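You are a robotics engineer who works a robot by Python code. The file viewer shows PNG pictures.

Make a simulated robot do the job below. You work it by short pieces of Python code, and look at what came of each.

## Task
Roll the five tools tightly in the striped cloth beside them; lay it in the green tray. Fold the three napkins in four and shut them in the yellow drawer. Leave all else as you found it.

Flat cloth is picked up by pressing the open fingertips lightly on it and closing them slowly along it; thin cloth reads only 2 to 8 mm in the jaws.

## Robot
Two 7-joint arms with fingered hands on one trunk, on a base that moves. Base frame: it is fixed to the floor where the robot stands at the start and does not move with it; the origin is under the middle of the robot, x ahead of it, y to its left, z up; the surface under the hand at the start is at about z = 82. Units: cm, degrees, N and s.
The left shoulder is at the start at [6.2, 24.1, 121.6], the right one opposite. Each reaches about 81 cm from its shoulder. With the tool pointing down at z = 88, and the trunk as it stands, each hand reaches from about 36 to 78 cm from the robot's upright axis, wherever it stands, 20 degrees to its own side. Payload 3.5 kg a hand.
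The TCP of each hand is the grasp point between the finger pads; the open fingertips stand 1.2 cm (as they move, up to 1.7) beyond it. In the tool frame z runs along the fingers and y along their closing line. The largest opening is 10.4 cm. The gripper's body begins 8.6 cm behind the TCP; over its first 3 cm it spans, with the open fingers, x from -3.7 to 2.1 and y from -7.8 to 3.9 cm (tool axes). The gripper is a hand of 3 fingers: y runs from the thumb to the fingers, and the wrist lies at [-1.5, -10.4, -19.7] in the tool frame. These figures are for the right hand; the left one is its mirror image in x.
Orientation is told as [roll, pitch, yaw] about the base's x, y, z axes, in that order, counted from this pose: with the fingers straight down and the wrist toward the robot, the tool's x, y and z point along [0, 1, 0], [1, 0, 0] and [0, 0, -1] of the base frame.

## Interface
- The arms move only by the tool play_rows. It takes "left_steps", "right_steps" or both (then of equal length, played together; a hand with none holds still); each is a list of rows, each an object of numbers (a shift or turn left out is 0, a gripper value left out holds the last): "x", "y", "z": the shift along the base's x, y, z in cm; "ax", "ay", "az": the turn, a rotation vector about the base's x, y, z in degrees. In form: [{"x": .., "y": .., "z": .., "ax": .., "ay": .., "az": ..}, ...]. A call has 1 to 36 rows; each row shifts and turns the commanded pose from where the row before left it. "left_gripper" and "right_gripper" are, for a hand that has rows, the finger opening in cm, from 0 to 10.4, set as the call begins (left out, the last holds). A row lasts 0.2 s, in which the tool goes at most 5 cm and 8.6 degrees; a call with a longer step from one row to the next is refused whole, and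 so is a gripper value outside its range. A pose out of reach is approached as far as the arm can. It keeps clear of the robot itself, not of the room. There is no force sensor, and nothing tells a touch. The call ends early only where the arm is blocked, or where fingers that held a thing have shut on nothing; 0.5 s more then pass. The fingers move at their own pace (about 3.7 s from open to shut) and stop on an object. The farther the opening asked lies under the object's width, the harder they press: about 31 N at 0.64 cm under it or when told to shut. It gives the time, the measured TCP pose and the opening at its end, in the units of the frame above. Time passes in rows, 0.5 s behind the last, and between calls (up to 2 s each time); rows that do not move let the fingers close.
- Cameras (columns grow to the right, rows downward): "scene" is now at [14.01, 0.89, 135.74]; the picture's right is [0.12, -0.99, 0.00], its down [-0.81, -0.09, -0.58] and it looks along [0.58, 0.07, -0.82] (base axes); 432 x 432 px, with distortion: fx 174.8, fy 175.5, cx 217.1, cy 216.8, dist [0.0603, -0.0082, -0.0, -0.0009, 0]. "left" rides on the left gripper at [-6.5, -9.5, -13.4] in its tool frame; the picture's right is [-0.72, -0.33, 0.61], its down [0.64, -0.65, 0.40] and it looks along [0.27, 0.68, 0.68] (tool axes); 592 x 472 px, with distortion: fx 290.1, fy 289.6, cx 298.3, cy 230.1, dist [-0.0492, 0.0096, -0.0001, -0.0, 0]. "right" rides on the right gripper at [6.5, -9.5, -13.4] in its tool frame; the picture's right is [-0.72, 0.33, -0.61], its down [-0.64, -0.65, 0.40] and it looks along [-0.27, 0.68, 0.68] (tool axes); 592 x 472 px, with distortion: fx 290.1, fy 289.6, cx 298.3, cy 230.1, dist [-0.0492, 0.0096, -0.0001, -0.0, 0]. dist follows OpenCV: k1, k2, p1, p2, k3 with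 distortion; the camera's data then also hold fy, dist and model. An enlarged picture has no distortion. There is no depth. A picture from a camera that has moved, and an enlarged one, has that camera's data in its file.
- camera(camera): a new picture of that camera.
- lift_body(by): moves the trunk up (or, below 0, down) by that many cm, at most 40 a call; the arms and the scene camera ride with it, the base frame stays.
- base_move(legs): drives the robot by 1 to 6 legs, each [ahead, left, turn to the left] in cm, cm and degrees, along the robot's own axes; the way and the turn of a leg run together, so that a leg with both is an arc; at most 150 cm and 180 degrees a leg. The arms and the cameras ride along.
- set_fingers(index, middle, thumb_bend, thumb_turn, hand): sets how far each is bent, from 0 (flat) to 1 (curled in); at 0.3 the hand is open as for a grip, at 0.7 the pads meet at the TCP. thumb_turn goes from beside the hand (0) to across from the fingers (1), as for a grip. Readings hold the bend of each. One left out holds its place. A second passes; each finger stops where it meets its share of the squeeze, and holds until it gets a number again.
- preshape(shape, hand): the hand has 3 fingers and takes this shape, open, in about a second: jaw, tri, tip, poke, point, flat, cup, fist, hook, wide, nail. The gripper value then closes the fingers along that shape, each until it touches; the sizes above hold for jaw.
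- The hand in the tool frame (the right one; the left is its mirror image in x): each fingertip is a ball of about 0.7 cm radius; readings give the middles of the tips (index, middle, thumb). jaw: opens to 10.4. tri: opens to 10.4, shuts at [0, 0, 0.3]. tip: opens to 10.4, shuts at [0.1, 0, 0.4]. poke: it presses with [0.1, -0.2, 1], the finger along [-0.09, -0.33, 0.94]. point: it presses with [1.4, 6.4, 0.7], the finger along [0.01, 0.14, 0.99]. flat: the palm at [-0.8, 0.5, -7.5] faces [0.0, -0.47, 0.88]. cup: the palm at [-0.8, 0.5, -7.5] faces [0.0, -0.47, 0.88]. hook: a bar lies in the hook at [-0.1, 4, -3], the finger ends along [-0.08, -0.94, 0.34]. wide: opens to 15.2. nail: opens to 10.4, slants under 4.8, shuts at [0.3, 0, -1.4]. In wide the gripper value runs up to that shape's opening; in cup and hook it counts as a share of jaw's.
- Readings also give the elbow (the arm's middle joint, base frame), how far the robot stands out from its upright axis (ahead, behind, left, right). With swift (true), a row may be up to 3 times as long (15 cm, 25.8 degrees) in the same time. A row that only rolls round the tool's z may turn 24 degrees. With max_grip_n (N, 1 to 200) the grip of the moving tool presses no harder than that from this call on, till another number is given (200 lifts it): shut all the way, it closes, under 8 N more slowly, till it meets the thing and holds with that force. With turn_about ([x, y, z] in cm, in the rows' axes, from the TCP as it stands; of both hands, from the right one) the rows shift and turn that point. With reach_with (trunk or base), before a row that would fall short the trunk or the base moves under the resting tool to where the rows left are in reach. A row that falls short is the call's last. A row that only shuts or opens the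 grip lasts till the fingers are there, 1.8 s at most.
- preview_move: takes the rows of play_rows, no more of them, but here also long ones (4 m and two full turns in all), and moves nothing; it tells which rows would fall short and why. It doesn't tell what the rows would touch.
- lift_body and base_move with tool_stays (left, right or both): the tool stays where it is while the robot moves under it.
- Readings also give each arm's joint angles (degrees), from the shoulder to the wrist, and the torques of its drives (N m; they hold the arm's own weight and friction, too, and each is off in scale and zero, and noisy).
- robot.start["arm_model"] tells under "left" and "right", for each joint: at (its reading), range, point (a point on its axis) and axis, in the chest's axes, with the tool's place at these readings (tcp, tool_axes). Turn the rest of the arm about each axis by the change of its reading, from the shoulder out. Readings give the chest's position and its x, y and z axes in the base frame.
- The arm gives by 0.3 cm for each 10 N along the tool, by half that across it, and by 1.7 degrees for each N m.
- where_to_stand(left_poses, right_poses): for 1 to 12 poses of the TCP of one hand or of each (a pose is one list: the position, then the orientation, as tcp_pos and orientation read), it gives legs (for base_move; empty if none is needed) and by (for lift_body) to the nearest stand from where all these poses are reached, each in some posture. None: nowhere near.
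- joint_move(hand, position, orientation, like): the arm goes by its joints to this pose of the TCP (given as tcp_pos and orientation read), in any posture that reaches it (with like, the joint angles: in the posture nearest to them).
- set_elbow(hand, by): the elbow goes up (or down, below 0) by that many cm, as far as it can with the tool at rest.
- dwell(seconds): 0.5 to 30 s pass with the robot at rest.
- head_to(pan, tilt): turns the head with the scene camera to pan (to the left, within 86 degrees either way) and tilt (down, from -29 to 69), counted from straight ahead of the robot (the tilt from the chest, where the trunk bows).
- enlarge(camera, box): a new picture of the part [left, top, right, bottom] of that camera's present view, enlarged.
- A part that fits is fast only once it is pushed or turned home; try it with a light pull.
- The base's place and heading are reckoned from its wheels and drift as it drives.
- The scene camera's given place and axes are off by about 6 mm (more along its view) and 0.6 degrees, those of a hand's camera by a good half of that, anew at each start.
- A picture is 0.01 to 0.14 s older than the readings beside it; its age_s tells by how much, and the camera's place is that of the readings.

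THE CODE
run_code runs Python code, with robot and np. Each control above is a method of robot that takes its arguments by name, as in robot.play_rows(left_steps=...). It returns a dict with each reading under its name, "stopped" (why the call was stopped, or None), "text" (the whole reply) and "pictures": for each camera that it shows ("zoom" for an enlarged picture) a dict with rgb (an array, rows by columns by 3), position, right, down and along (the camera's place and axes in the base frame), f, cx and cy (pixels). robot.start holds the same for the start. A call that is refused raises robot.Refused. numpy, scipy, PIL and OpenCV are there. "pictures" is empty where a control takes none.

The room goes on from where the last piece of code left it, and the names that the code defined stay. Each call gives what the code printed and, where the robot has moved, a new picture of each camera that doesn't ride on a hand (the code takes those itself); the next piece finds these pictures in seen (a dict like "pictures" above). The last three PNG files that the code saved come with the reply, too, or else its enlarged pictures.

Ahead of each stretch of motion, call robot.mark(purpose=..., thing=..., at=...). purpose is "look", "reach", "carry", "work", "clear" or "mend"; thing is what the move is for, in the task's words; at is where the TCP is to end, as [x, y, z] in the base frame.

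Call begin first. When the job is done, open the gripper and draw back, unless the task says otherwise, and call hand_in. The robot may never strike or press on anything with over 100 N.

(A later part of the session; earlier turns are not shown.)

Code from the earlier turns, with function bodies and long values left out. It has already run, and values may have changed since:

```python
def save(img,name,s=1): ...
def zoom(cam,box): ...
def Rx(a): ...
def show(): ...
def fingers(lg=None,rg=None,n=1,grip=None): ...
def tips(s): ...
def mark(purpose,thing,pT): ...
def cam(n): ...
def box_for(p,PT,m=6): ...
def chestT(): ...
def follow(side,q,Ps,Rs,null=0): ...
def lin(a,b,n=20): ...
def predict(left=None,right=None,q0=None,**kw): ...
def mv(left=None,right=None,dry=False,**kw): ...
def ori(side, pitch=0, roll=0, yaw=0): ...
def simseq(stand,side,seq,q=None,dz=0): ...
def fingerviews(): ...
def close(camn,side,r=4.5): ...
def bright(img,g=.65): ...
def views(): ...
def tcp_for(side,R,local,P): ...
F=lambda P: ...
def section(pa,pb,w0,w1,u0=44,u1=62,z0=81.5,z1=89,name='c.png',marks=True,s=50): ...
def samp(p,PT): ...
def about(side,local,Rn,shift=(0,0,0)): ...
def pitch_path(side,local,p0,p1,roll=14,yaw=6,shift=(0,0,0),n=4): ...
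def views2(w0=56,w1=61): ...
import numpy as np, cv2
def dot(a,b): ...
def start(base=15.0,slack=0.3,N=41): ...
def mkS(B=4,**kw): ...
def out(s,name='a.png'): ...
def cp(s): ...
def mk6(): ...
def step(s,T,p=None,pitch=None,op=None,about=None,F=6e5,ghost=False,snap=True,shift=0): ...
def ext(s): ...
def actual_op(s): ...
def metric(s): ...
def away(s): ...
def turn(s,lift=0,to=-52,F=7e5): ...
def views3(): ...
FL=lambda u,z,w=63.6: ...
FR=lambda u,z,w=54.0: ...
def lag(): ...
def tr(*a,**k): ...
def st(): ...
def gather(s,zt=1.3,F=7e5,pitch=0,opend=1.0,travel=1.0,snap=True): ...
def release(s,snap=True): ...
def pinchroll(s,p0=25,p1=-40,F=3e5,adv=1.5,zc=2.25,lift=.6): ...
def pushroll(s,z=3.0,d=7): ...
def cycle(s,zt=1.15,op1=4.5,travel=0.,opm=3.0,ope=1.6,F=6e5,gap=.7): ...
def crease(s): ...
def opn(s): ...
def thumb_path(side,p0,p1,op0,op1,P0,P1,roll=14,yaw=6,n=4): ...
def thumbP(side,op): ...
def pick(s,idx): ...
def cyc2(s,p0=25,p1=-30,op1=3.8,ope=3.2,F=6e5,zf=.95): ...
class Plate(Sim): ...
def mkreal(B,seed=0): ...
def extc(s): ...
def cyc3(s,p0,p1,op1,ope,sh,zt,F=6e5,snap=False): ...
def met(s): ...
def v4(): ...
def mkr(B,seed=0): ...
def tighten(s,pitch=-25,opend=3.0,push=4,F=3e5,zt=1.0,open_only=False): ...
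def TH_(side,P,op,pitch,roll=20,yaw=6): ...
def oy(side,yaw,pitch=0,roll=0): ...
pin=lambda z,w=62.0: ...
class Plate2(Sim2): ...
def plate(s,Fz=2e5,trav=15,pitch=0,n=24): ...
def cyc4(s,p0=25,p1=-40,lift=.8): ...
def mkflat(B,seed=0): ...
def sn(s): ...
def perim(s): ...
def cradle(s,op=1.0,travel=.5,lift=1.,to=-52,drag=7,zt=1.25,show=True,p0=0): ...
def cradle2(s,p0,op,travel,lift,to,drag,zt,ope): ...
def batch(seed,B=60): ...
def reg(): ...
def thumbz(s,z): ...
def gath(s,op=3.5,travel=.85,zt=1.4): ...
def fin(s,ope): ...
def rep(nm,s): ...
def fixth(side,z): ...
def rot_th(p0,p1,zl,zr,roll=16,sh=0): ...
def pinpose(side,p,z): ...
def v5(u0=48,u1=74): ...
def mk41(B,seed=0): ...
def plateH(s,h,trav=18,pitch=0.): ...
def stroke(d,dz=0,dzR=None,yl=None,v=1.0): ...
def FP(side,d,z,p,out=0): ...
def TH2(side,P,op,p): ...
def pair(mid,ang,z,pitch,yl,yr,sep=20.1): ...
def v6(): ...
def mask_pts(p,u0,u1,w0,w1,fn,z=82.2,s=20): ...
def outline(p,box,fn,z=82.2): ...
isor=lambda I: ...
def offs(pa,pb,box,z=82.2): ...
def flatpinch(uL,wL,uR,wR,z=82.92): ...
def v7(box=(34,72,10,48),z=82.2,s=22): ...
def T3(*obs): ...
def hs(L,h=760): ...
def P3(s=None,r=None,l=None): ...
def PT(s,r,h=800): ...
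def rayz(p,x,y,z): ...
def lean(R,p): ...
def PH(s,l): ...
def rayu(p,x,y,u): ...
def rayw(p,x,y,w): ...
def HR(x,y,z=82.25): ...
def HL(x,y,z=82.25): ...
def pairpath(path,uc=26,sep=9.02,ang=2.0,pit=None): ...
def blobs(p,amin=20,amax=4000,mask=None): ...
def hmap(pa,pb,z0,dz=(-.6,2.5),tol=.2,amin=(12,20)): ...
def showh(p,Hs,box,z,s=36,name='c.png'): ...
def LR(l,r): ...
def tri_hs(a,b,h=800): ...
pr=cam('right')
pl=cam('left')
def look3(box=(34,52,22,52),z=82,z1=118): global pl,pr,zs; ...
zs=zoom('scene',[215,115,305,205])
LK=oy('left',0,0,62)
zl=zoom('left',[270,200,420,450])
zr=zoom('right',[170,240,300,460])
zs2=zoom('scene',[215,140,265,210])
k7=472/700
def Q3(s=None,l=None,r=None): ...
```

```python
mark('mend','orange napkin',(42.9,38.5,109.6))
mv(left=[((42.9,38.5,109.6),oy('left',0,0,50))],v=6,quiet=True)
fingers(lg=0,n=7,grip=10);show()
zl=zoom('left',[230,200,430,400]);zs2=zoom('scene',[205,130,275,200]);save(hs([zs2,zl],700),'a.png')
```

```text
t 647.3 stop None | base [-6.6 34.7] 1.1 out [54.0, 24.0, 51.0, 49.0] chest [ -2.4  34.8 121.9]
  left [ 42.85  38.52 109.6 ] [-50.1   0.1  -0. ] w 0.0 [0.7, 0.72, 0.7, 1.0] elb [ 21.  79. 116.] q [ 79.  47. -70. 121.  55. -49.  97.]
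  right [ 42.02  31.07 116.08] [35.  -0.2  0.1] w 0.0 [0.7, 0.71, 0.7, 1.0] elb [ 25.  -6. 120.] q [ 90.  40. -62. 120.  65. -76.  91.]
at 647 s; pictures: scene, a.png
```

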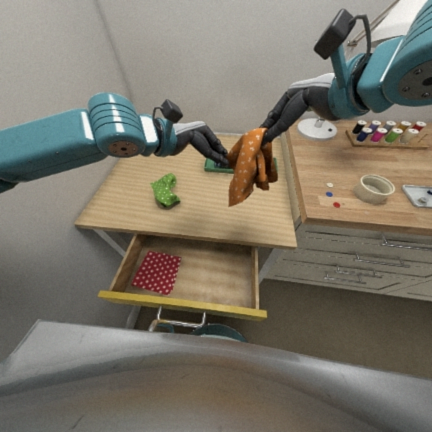

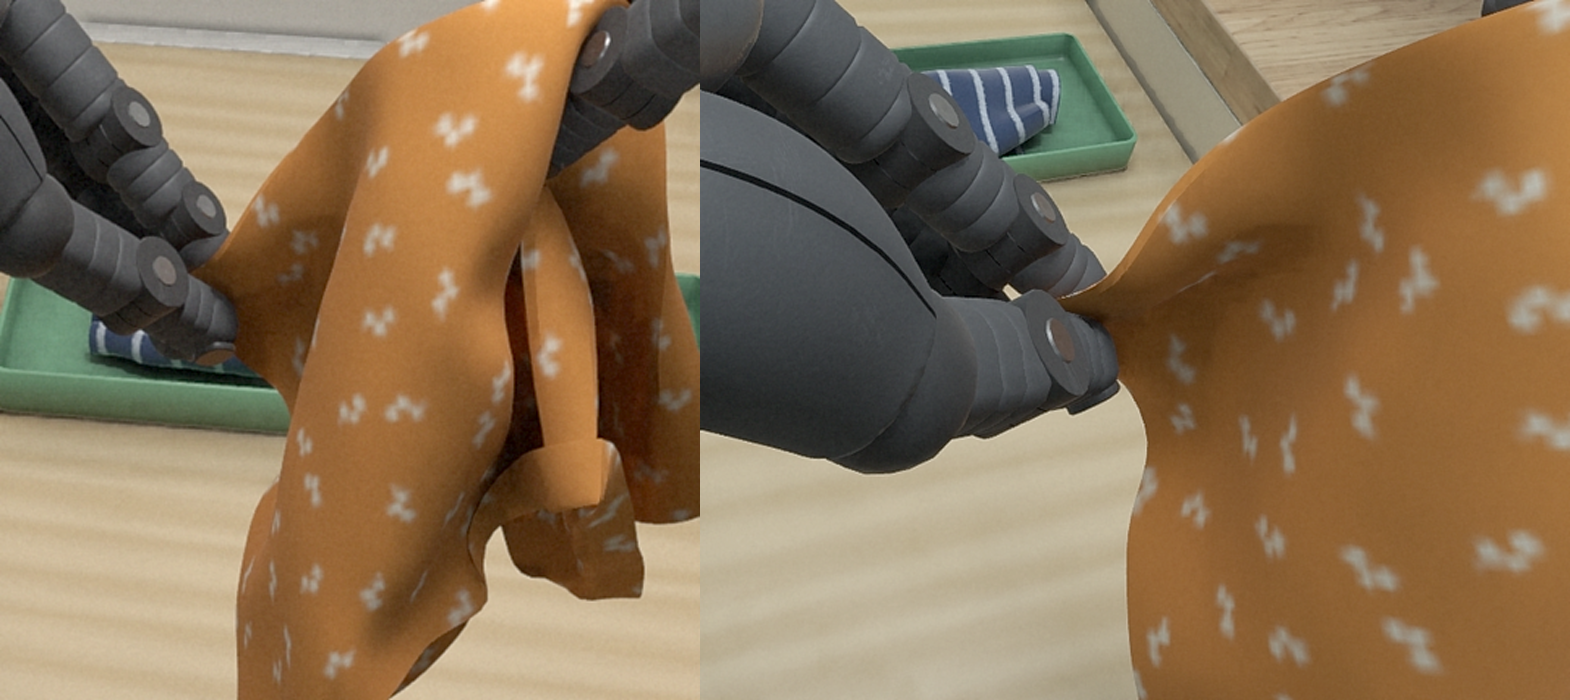

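```python
sl=[((42.5,40.5,111),oy('left',0,0,48)),((42,41,116),oy('left',0,0,42)),((42,41,119),oy('left',0,0,40))]
sr=[((42,27,118),oy('right',0,0,42)),((41,23,113),oy('right',0,0,55)),((40,23,103),oy('right',0,0,62))]
r=mv(sl,sr,dry=True)
mark('mend','orange napkin',(42,41,119))
fingers(rg=3.5,n=5)
zs2=zoom('scene',[195,115,305,245]);save(hs([zs2,cam('right')],700),'a.png')
```

```text
left q [ 97.  46. -67. 119.  73. -66.  89.] elb end [ 22.  79. 123.] max w 80.4 min z 115.8 err 0.0
right q [ 50.  68. -59. 125.  58. -21.  84.] elb end [ 11. -16. 113.] max w -6.4 min z 112.6 err 0.0
8 rows: every row is in reach
left fingertips at the last pose, as now bent (base frame): [[57.8, 9.0, 119.0], [58.1, 10.4, 118.1], [57.0, 10.0, 118.7]]
right fingertips at the last pose, as now bent (base frame): [[46.5, -3.4, 103.5], [46.0, -4.0, 101.8], [45.3, -2.9, 102.9]]
at 650 s; pictures: scene, a.png
```

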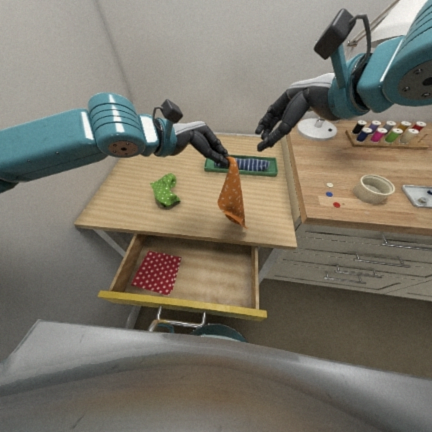

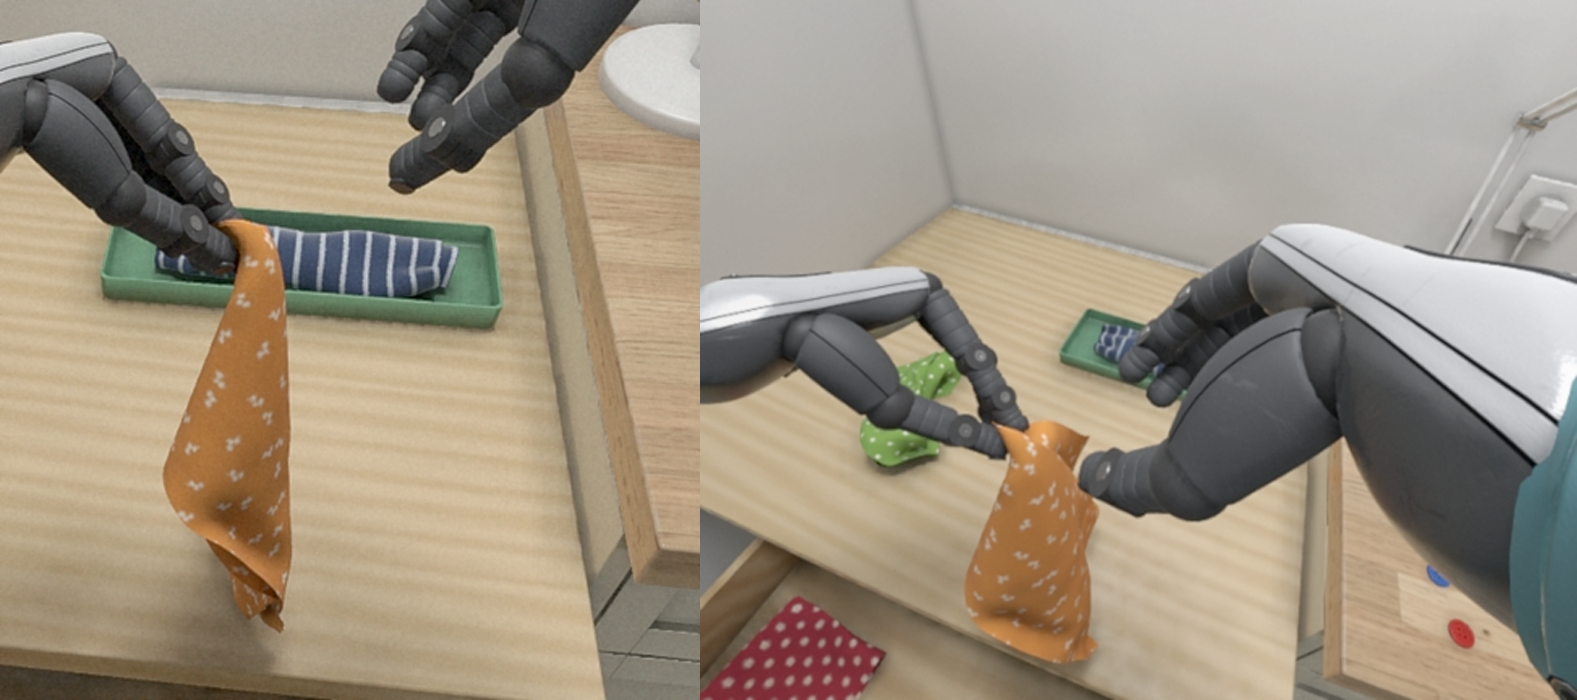

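```python
sl=[((42.5,39,112),oy('left',0,0,48)),((42,39,116),oy('left',0,0,42)),((42,39,118),oy('left',0,0,40))]
sr=[((42,27,116),oy('right',0,0,44)),((41,25,110),oy('right',0,0,55)),((40.5,26,101),oy('right',0,0,62))]
mv(sl,sr,v=14,hold=2)
look3(box=(32,52,26,48),z=82,z1=120)
```

```text
t 654.8 stop None | base [-6.6 34.7] 1.1 out [53.0, 24.0, 49.0, 56.0] chest [ -2.4  34.8 121.8]
  left [ 41.96  39.01 117.93] [-40.3   0.2   0.1] w 0.0 [0.7, 0.72, 0.7, 1.0] elb [ 23.  78. 122.] q [ 96.  42. -68. 119.  70. -66.  92.]
  right [ 40.5   26.04 101.  ] [61.7  0.2  0.1] w 3.38 [0.56, 0.57, 0.56, 1.0] elb [ 13. -14. 110.] q [ 50.  61. -61. 123.  47. -24.  92.]
at 655 s; pictures: scene, a.png, b.png
```

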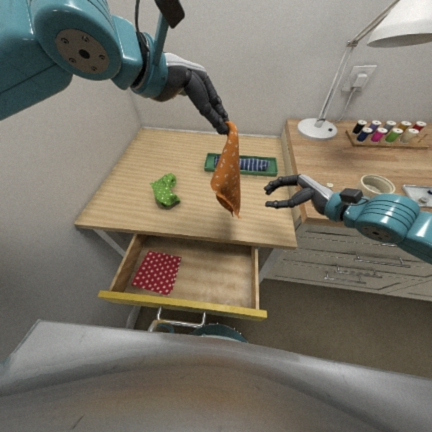

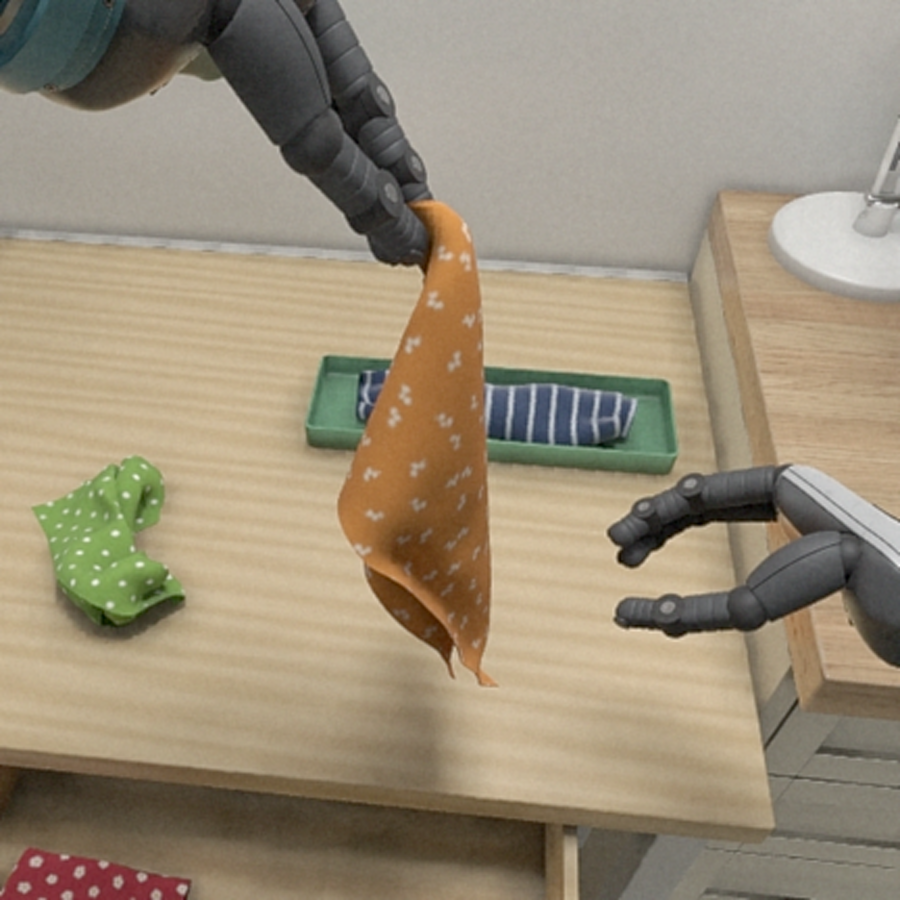

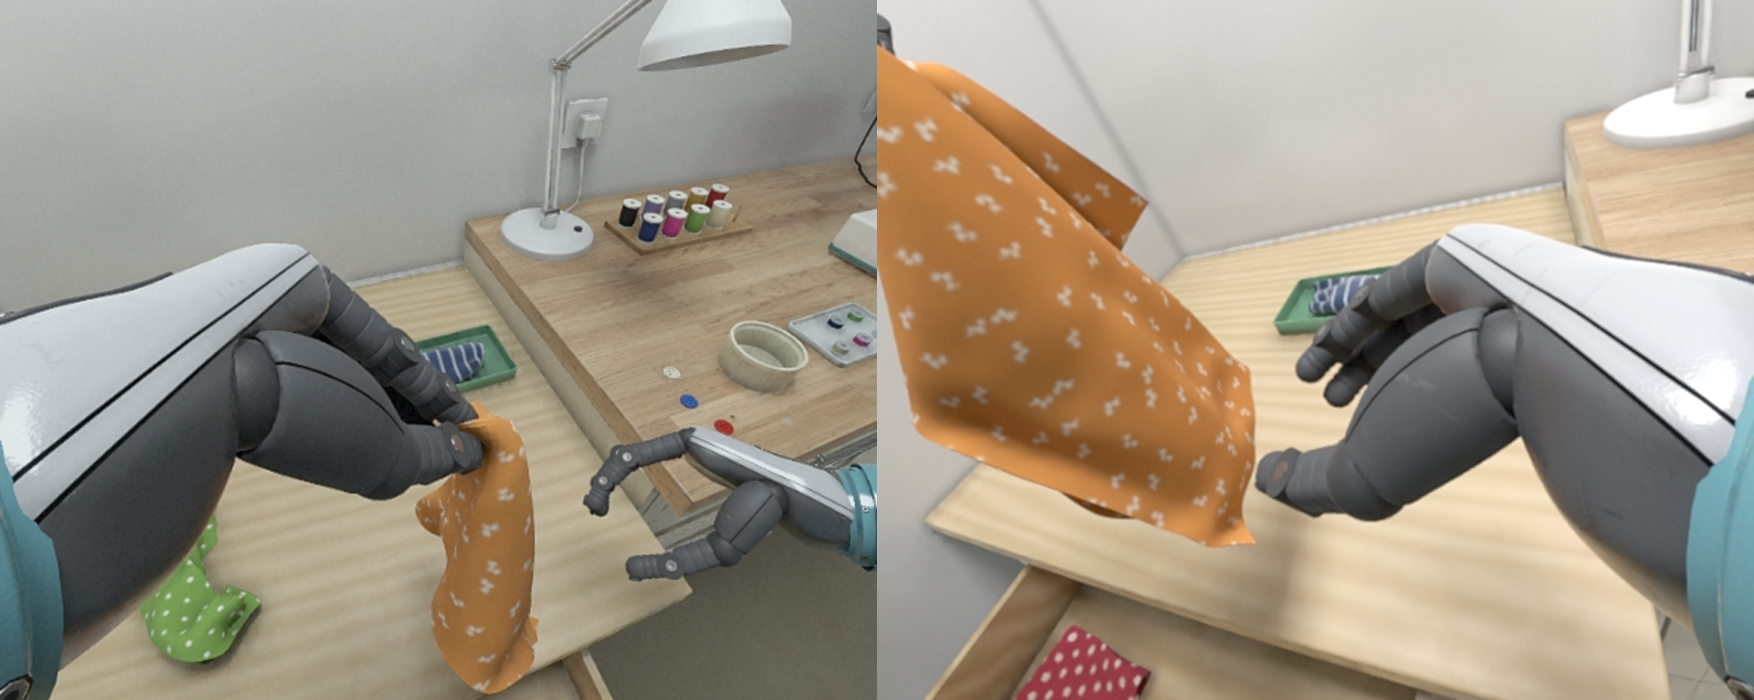

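```python
print('tipR',Q3((497,686),None,(1255,543)))
print('near',Q3((350,545),None,(915,430)),Q3((350,545),(487,693),None))
print('far',Q3(None,(477,402),(1147,205)))
print('lefttip',Q3((452,678),(418,505),None))
print('bulge',Q3((490,600),None,(1250,368)))
zl=zoom('left',[260,250,400,472]);zr=zoom('right',[0,20,280,390]);zs2=zoom('scene',[200,160,256,222])
save(hs([zl],800),'c.png');save(hs([zr],900),'d.png');save(hs([zs2],800),'e.png')
```

```text
tipR (array([38.6, 32.6, 92.1]), array([0.15, 0.15]))
near (array([ 34.9,  40.6, 106.5]), array([0.1, 0.1])) (array([ 34.2,  40.2, 107.5]), array([0.26, 0.26]))
far (array([ 48.1,  35.1, 109.5]), array([0.54, 0.54]))
lefttip (array([73.2, 34.4, 43.9]), array([0.13, 0.13]))
bulge (array([43.8, 33.2, 97.6]), array([2.61, 2.61]))
at 655 s; pictures: c.png, d.png, e.png
```

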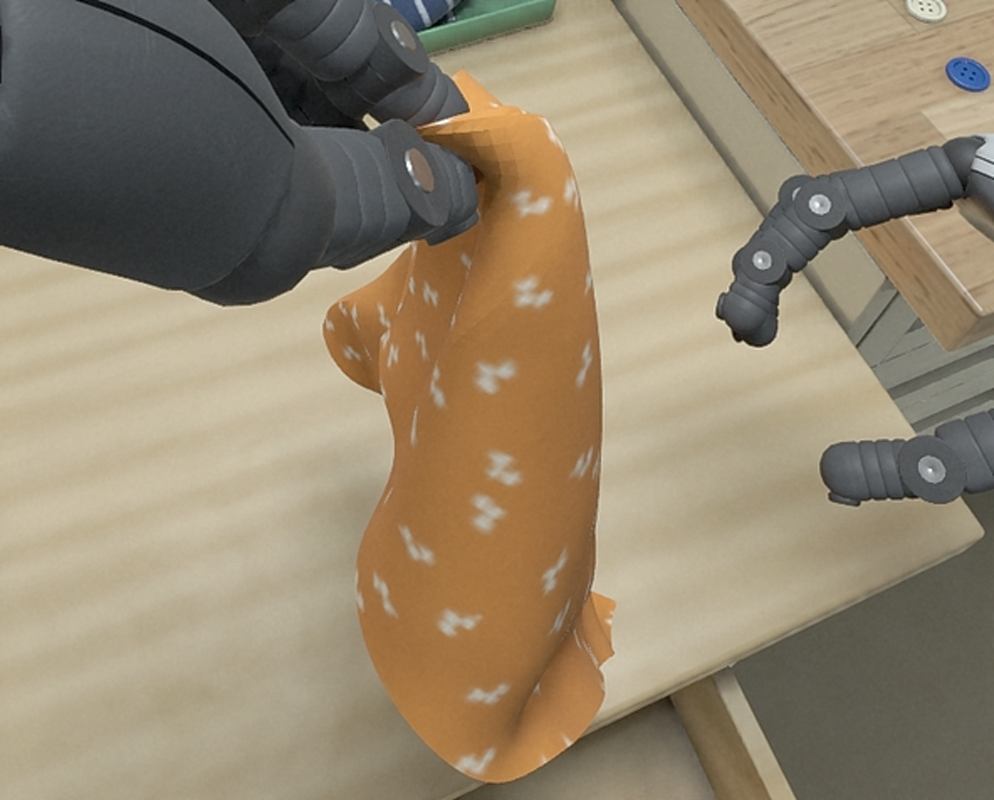

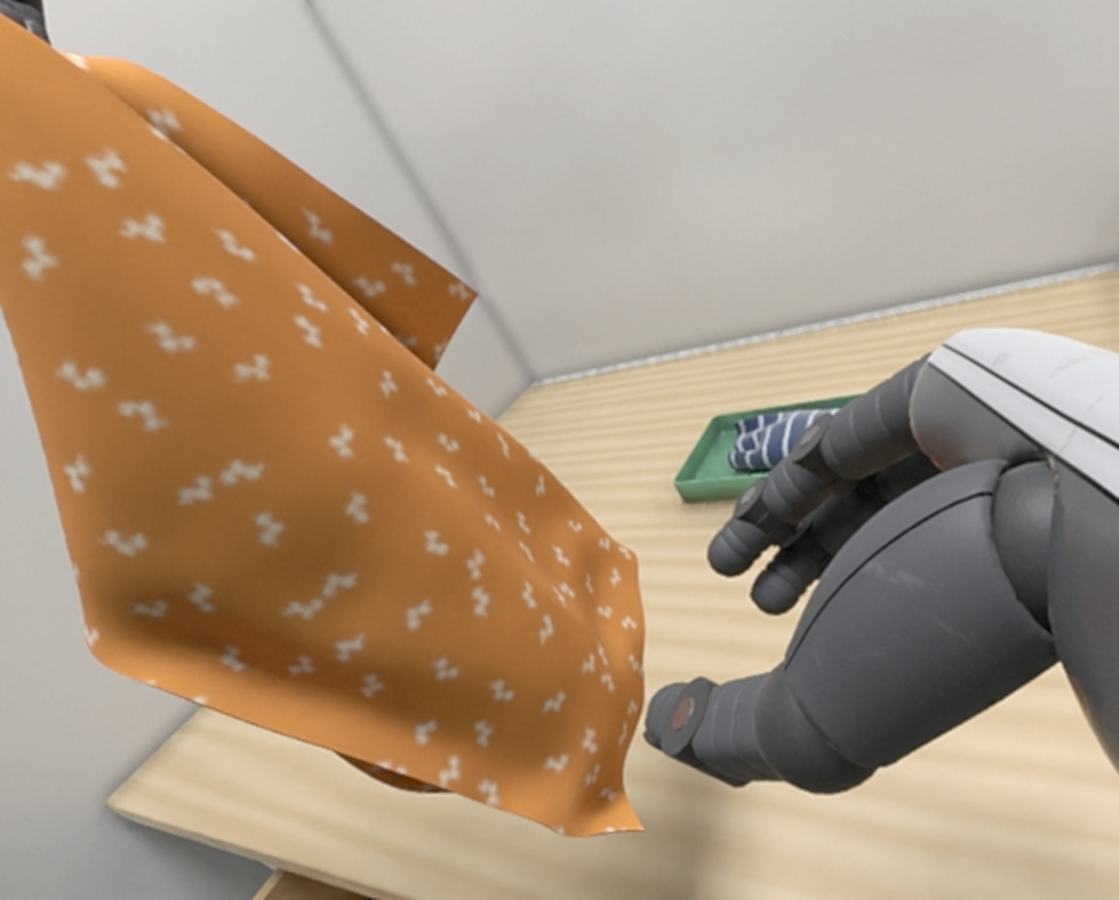

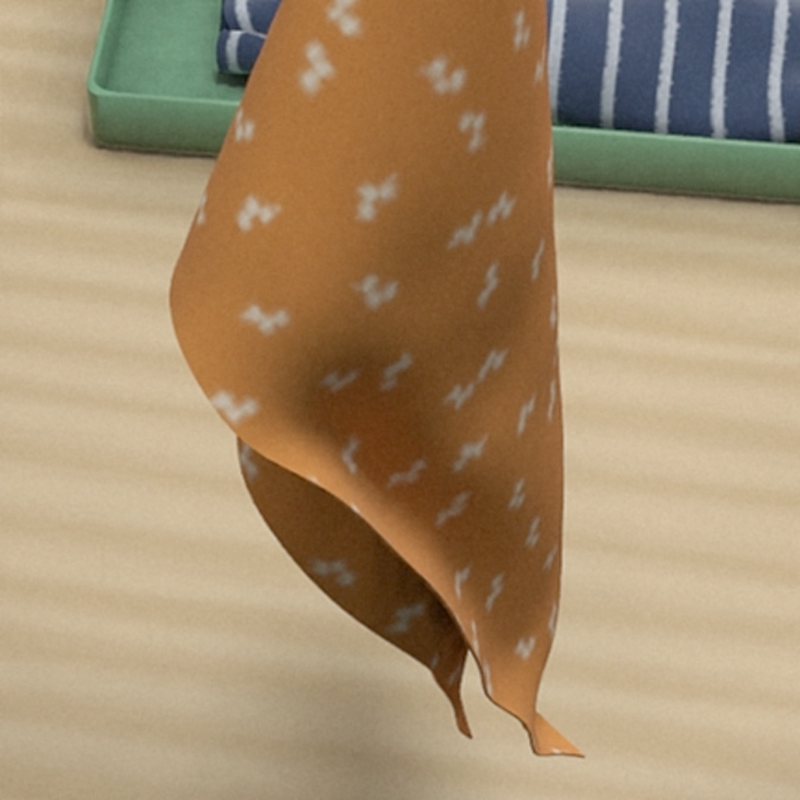

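```python
for yaw,roll in [(-70,25),(-70,40),(-60,40),(-80,30)]:
    r=mv(left=[((42,39,118),oy('left',yaw,0,roll))],dry=True)
```

```text
left q [ 98.  22. -62.  70. 115. -87.  -8.] elb end [ 28.  68. 123.] max w 77.8 min z 121.9 err 0.0
13 rows: every row is in reach
left fingertips at the last pose, as now bent (base frame): [[56.1, 7.9, 117.9], [57.6, 8.0, 117.3], [56.8, 9.0, 117.6]]
left q [ 95.  17. -60.  58. 122. -94.  -9.] elb end [ 29.  66. 122.] max w 77.9 min z 120.5 err 0.0
12 rows: every row is in reach
left fingertips at the last pose, as now bent (base frame): [[56.1, 7.9, 118.0], [57.4, 8.1, 117.1], [56.7, 9.0, 117.7]]
left q [ 93.  24. -60.  70. 119. -84.   2.] elb end [ 28.  69. 121.] max w 77.9 min z 120.4 err 0.0
11 rows: every row is in reach
left fingertips at the last pose, as now bent (base frame): [[56.1, 7.8, 118.0], [57.4, 8.2, 117.1], [56.6, 9.0, 117.7]]
left q [ 98.  14. -62.  55. 119. -98. -20.] elb end [ 29.  64. 124.] max w 77.8 min z 121.2 err 0.0
14 rows: every row is in reach
left fingertips at the last pose, as now bent (base frame): [[56.1, 8.1, 117.9], [57.6, 7.9, 117.2], [56.9, 9.0, 117.7]]
at 655 s; pictures: scene
```

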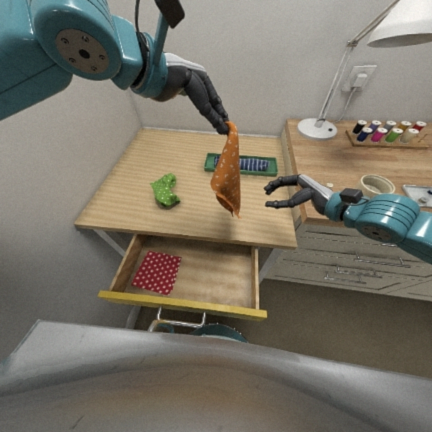

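```python
mark('reach','orange napkin corner',(41,25,97))
mv(left=[((42,39,118),oy('left',-70,0,35))],right=[((41,24.5,97),oy('right',0,0,62))],hold=3)
look3(box=(32,52,24,50),z=84,z1=120)
```

```text
t 658.1 stop None | base [-6.6 34.7] 1.1 out [63.0, 24.0, 39.0, 56.0] chest [ -2.4  34.8 121.9]
  left [ 41.95  39.02 117.97] [-35.    0.3 -70. ] w 0.0 [0.7, 0.73, 0.7, 1.0] elb [ 28.  67. 122.] q [ 95.  18. -59.  62. 118. -92.  -8.]
  right [41.1  24.6  97.01] [61.7  0.1  0.1] w 3.38 [0.56, 0.57, 0.56, 1.0] elb [ 12. -14. 110.] q [ 47.  61. -64. 117.  48. -16.  87.]
at 658 s; pictures: scene, a.png, b.png
```

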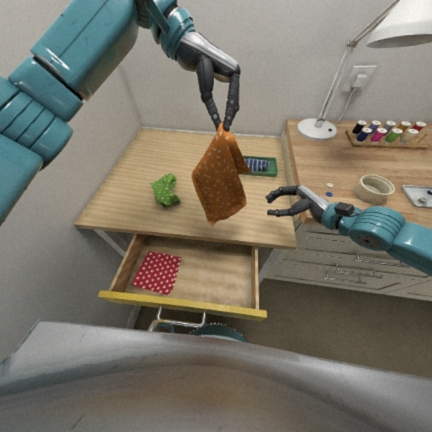

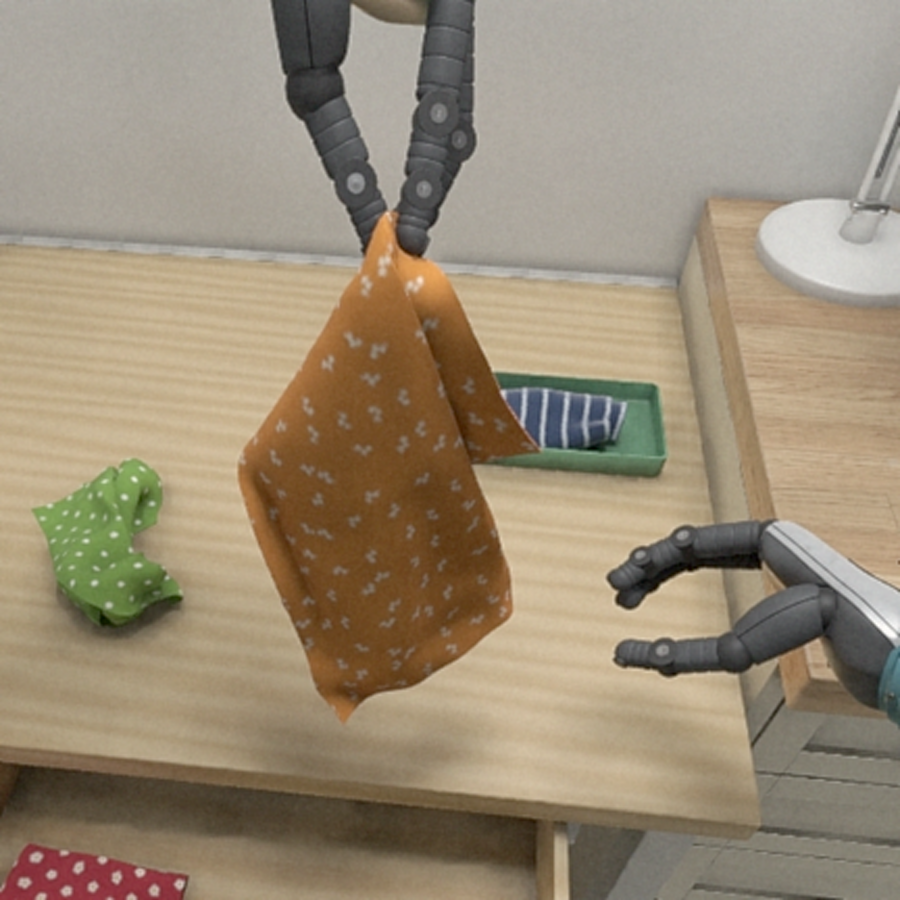

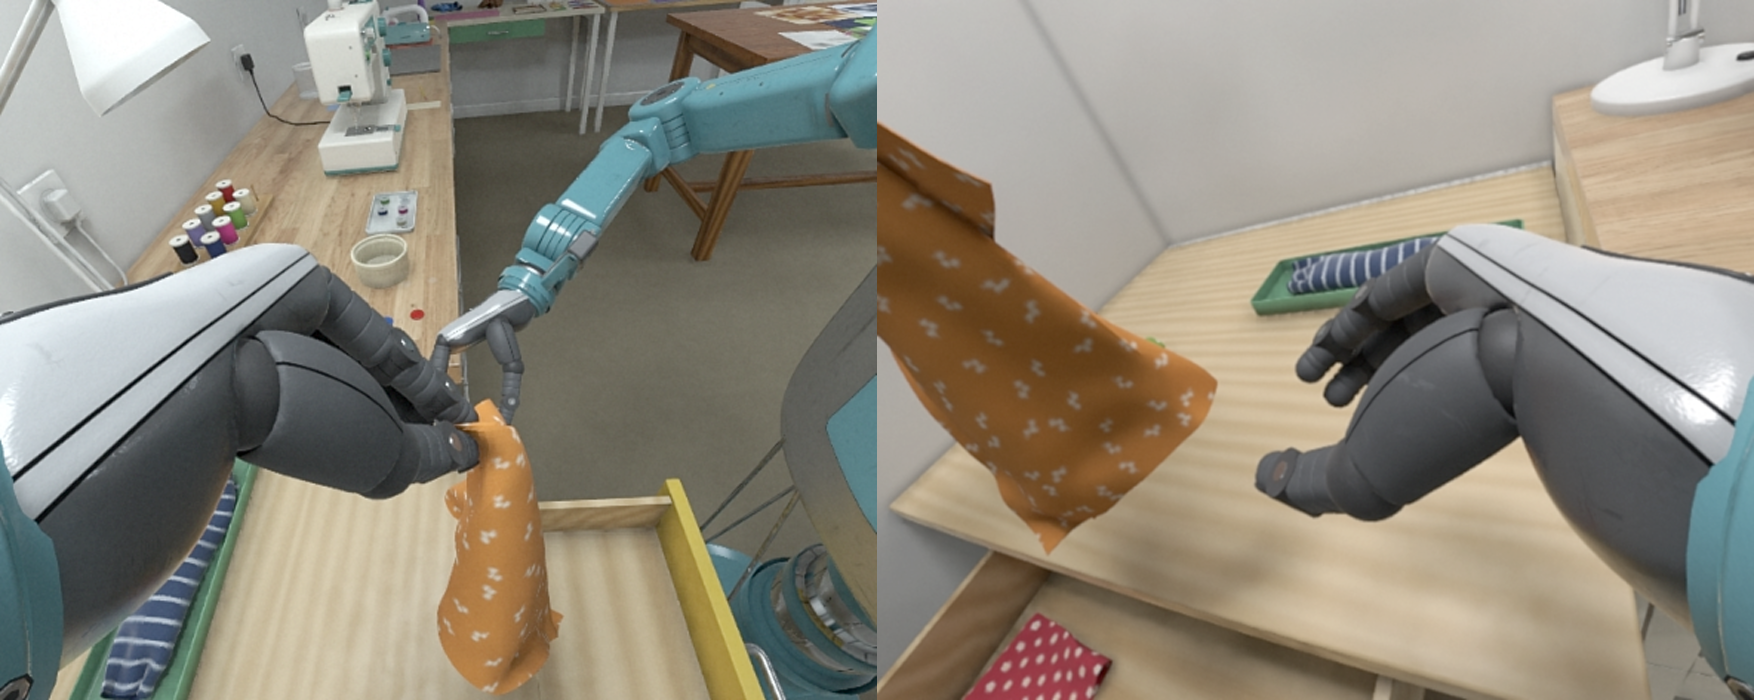

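```python
print('M',Q3((511,608),None,(1217,385)))
print('K3',Q3((345,722),(560,618),(1048,552)))
print('far',Q3((540,451),(488,400),(993,184)))
zs=zoom('scene',[195,165,260,230]);zr=zoom('right',[60,170,290,390])
save(hs([zs,zr],800),'a.png')
```

```text
M (array([43. , 31.7, 95.7]), array([1.07, 1.07]))
K3 (array([34.9, 40.9, 92.1]), array([0.23, 0.25, 0.19]))
far (array([ 40.4,  31.7, 109. ]), array([0.6 , 0.41, 0.39]))
at 660 s; pictures: a.png
```

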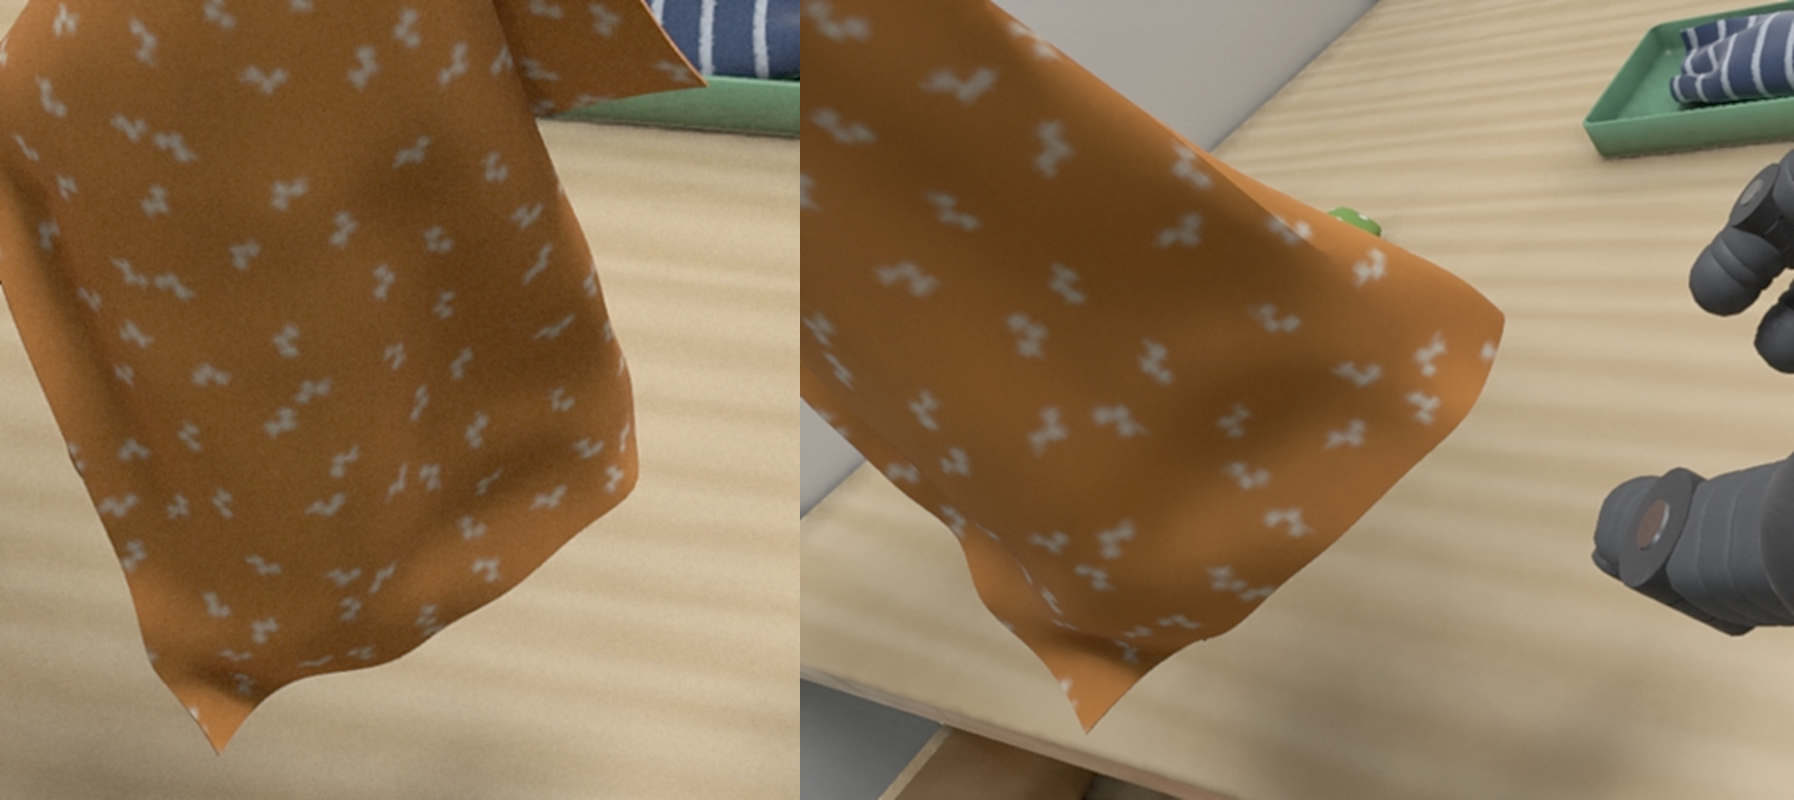

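```python
pts={}
for nm,s,r in [('K3',(219,755),(1088,734)),('a',(243,683),(1130,652)),('b',(362,653),(1180,622)),('c',(428,617),(1225,578)),('d',(487,568),(1286,521)),('e',(549,496),(1345,434)),('f',(614,478),(1423,406)),('g',(586,448),(1358,373)),('h',(625,436),(1430,355)),('i',(562,401),(1275,320)),('j',(622,365),(1370,266)),('k',(555,328),(1180,232)),('l',(540,262),(1050,148))]:
    p,res=PT(s,r);pts[nm]=p;print(nm,p,res,np.linalg.norm(p-pts['K3']).round(1),np.linalg.norm(p-[42,39,118]).round(1))
zl=zoom('left',[270,260,400,472]);save(hs([zl],800),'c.png')
```

```text
K3 [34.6 40.8 92.2] [0.13 0.13] 0.0 26.9
a [36.2 40.5 92.9] [0.13 0.13] 1.8 25.8
b [36.7 37.7 94.2] [0.17 0.17] 4.2 24.4
c [37.4 36.3 94.9] [0.2 0.2] 5.9 23.7
d [38.6 35.  95.4] [0.19 0.19] 7.7 23.2
e [40.2 33.7 96.4] [0.2 0.2] 10.0 22.3
f [41.1 32.2 96.3] [0.23 0.23] 11.5 22.8
g [40.9 33.  97.6] [0.24 0.24] 11.4 21.3
h [41.8 32.1 97. ] [0.25 0.25] 12.3 22.1
i [40.6 33.7 99.4] [0.25 0.25] 11.8 19.4
j [42.1 32.4 99.2] [0.33 0.33] 13.3 19.9
k [ 40.6  34.1 101.8] [0.26 0.26] 13.2 17.0
l [ 40.1  34.6 104.2] [0.27 0.27] 14.6 14.6
at 660 s; pictures: c.png
```

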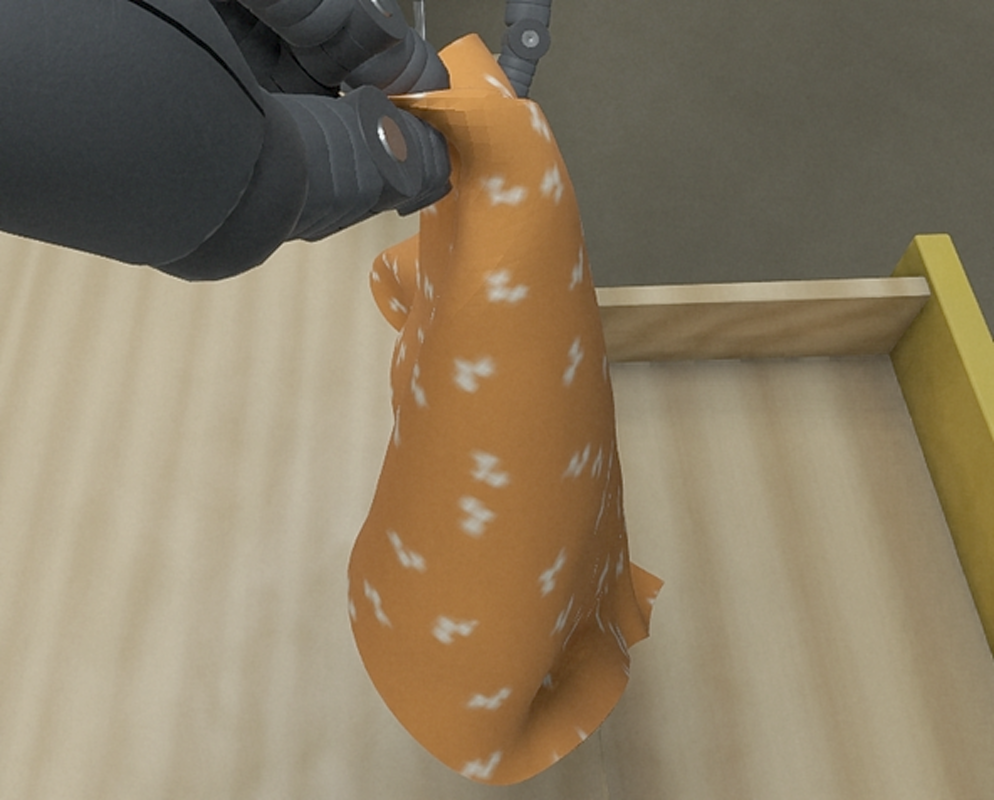

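```python
for x,y in [(370,280),(385,252),(418,236),(400,330)]:
    print([rayz(zl,x*476/800,y*476/800,z) for z in (94,96,98)])
for x,y in [(1503,318),(1480,390),(1450,432),(1450,275)]:
    print('r',[rayz(zr,(x-800)*476/800,y*476/800,z) for z in (94,95,96,97)])
for x,y in [(637,470),(632,390),(625,495)]:
    print('s',[rayz(zs,x*432/800,y*432/800,z) for z in (94,96,98)])
RM=oy('right',30,0,62)
r=mv(right=[((45,27.5,99.5),RM)],dry=True)
```

```text
[array([44.2, 31.4, 94. ]), array([44.1, 32.3, 96. ]), array([43.9, 33.2, 98. ])]
[array([43.7, 30.3, 94. ]), array([43.5, 31.3, 96. ]), array([43.4, 32.2, 98. ])]
[array([42.4, 29.7, 94. ]), array([42.3, 30.7, 96. ]), array([42.2, 31.7, 98. ])]
[array([43.1, 33.3, 94. ]), array([43. , 34.1, 96. ]), array([42.9, 34.9, 98. ])]
r [array([46.2, 34.7, 94. ]), array([45.3, 33.5, 95. ]), array([44.3, 32.2, 96. ]), array([43.3, 31. , 97. ])]
r [array([43.7, 33.9, 94. ]), array([42.9, 32.7, 95. ]), array([42.1, 31.5, 96. ]), array([41.3, 30.3, 97. ])]
r [array([42.4, 34. , 94. ]), array([41.7, 32.8, 95. ]), array([41. , 31.6, 96. ]), array([40.3, 30.4, 97. ])]
r [array([48. , 37.9, 94. ]), array([46.9, 36.5, 95. ]), array([45.8, 35. , 96. ]), array([44.7, 33.6, 97. ])]
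s [array([43.1, 31.4, 94. ]), array([41.4, 31.6, 96. ]), array([39.7, 31.9, 98. ])]
s [array([45.8, 31.7, 94. ]), array([43.9, 31.9, 96. ]), array([42.1, 32.1, 98. ])]
s [array([42.2, 31.7, 94. ]), array([40.6, 31.9, 96. ]), array([38.9, 32.1, 98. ])]
right q [ 65.  43. -67.  83. 130. -46.   0.] elb end [ 21.  -8. 110.] max w -7.7 min z 109.6 err 0.0
7 rows: every row is in reach
right fingertips at the last pose, as now bent (base frame): [[55.3, -2.6, 99.9], [55.1, -3.4, 98.4], [50.2, -2.5, 99.4]]
at 660 s; pictures: scene
```

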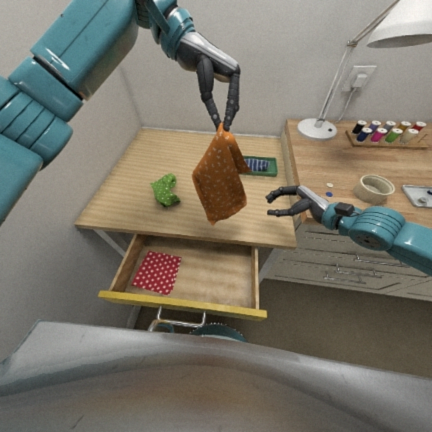

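```python
RM=oy('right',0,0,64)
mark('reach','orange napkin fold end',(42.2,32.8,98.2))
mv(right=[((42.1,28.5,98.6),RM),((42.2,32.8,98.2),RM)],rg=5.2,v=7,hold=1)
zs=zoom('scene',[200,165,270,235]);zr=zoom('right',[160,170,400,400])
save(hs([zs,zr],800),'a.png');print(tips('right'))
```

```text
t 661.2 stop None | base [-6.6 34.7] 1.1 out [63.0, 24.0, 39.0, 51.0] chest [ -2.4  34.8 121.9]
  left [ 41.93  39.02 118.01] [-35.    0.3 -69.9] w 0.0 [0.7, 0.73, 0.7, 1.0] elb [ 28.  67. 122.] q [ 95.  19. -60.  62. 119. -92.  -8.]
  right [42.23 32.92 98.28] [64.  -0.1  0.2] w 5.04 [0.5, 0.5, 0.52, 1.0] elb [ 16.  -8. 104.] q [ 45.  45. -59. 115.  36. -28.  94.]
[[45.55174208 33.52829854 98.75231125]
 [45.52688987 32.85071704 97.15789422]
 [38.98369355 33.19696633 98.26820648]]
at 661 s; pictures: scene, a.png
```

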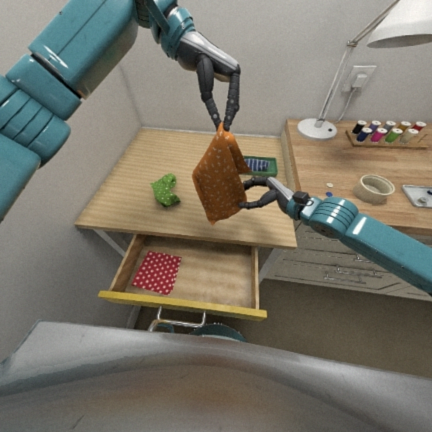

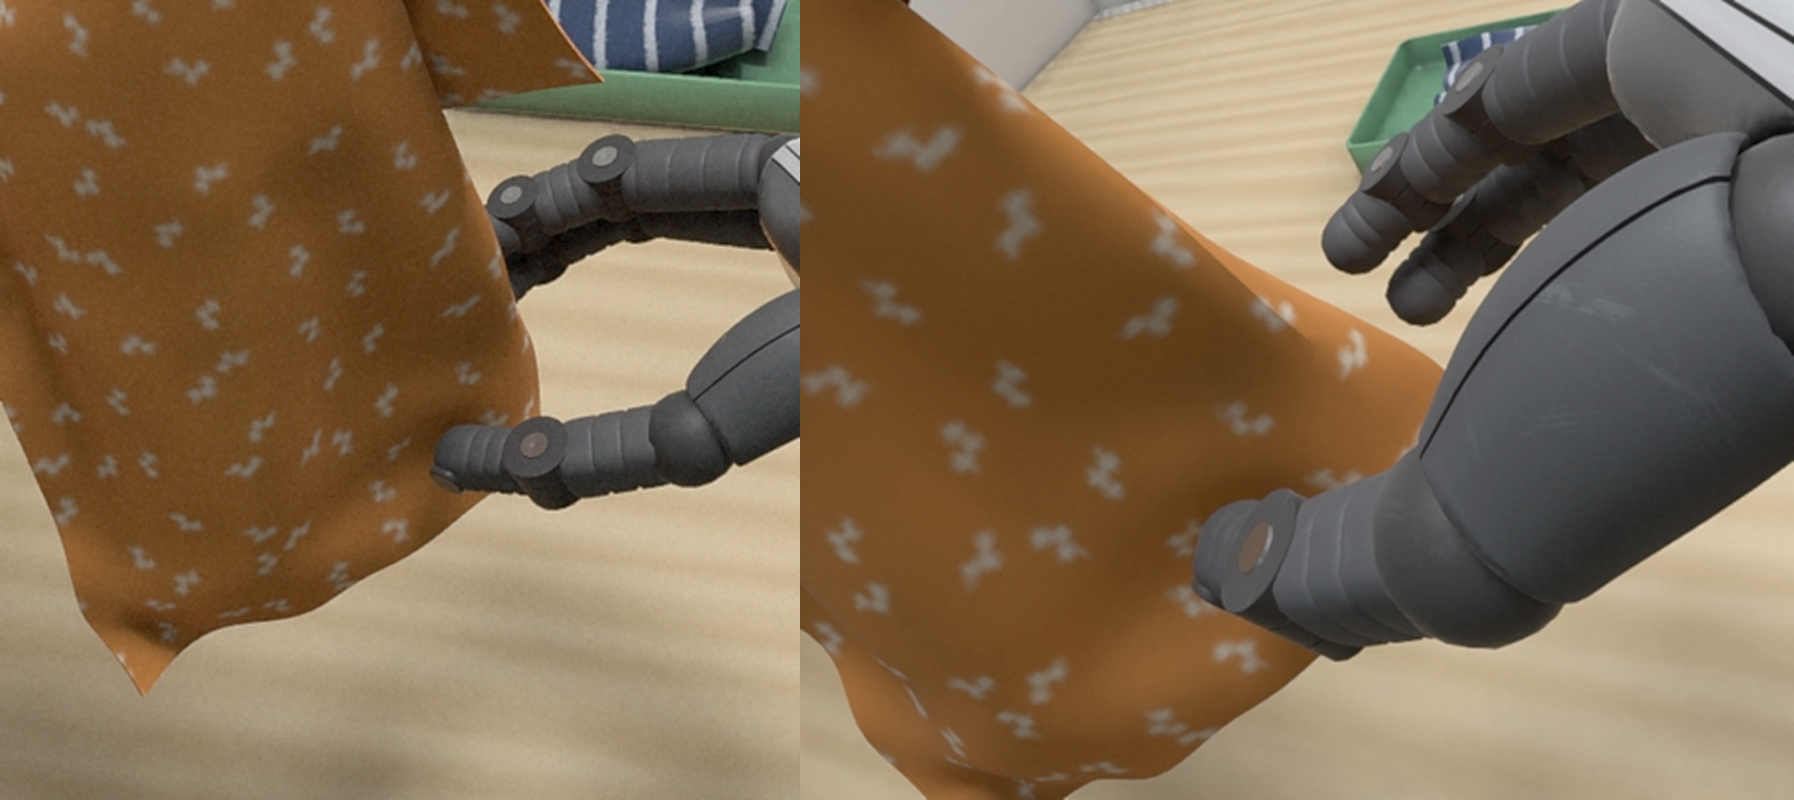

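```python
mv(right=[((42.0,33.6,97.9),RM)],v=5,quiet=True)
fingers(rg=0,n=11,grip=10);show()
zs=zoom('scene',[200,165,270,235]);zr=zoom('right',[160,170,400,400])
save(hs([zs,zr],800),'a.png');print(tips('right'))
```

```text
t 666.5 stop None | base [-6.6 34.7] 1.1 out [63.0, 24.0, 39.0, 50.0] chest [ -2.4  34.8 121.9]
  left [ 41.96  39.03 117.96] [-35.    0.3 -69.9] w 0.0 [0.7, 0.73, 0.7, 1.0] elb [ 28.  67. 122.] q [ 95.  19. -60.  62. 119. -92.  -8.]
  right [42.05 33.71 97.93] [64.  -0.   0.3] w 0.0 [0.7, 0.71, 0.7, 1.0] elb [ 16.  -8. 104.] q [ 44.  43. -58. 115.  34. -29.  95.]
[[42.22981628 34.31131516 98.18190949]
 [42.24426569 33.46157405 96.82735005]
 [41.02144073 33.99790353 97.57511325]]
at 667 s; pictures: scene, a.png
```

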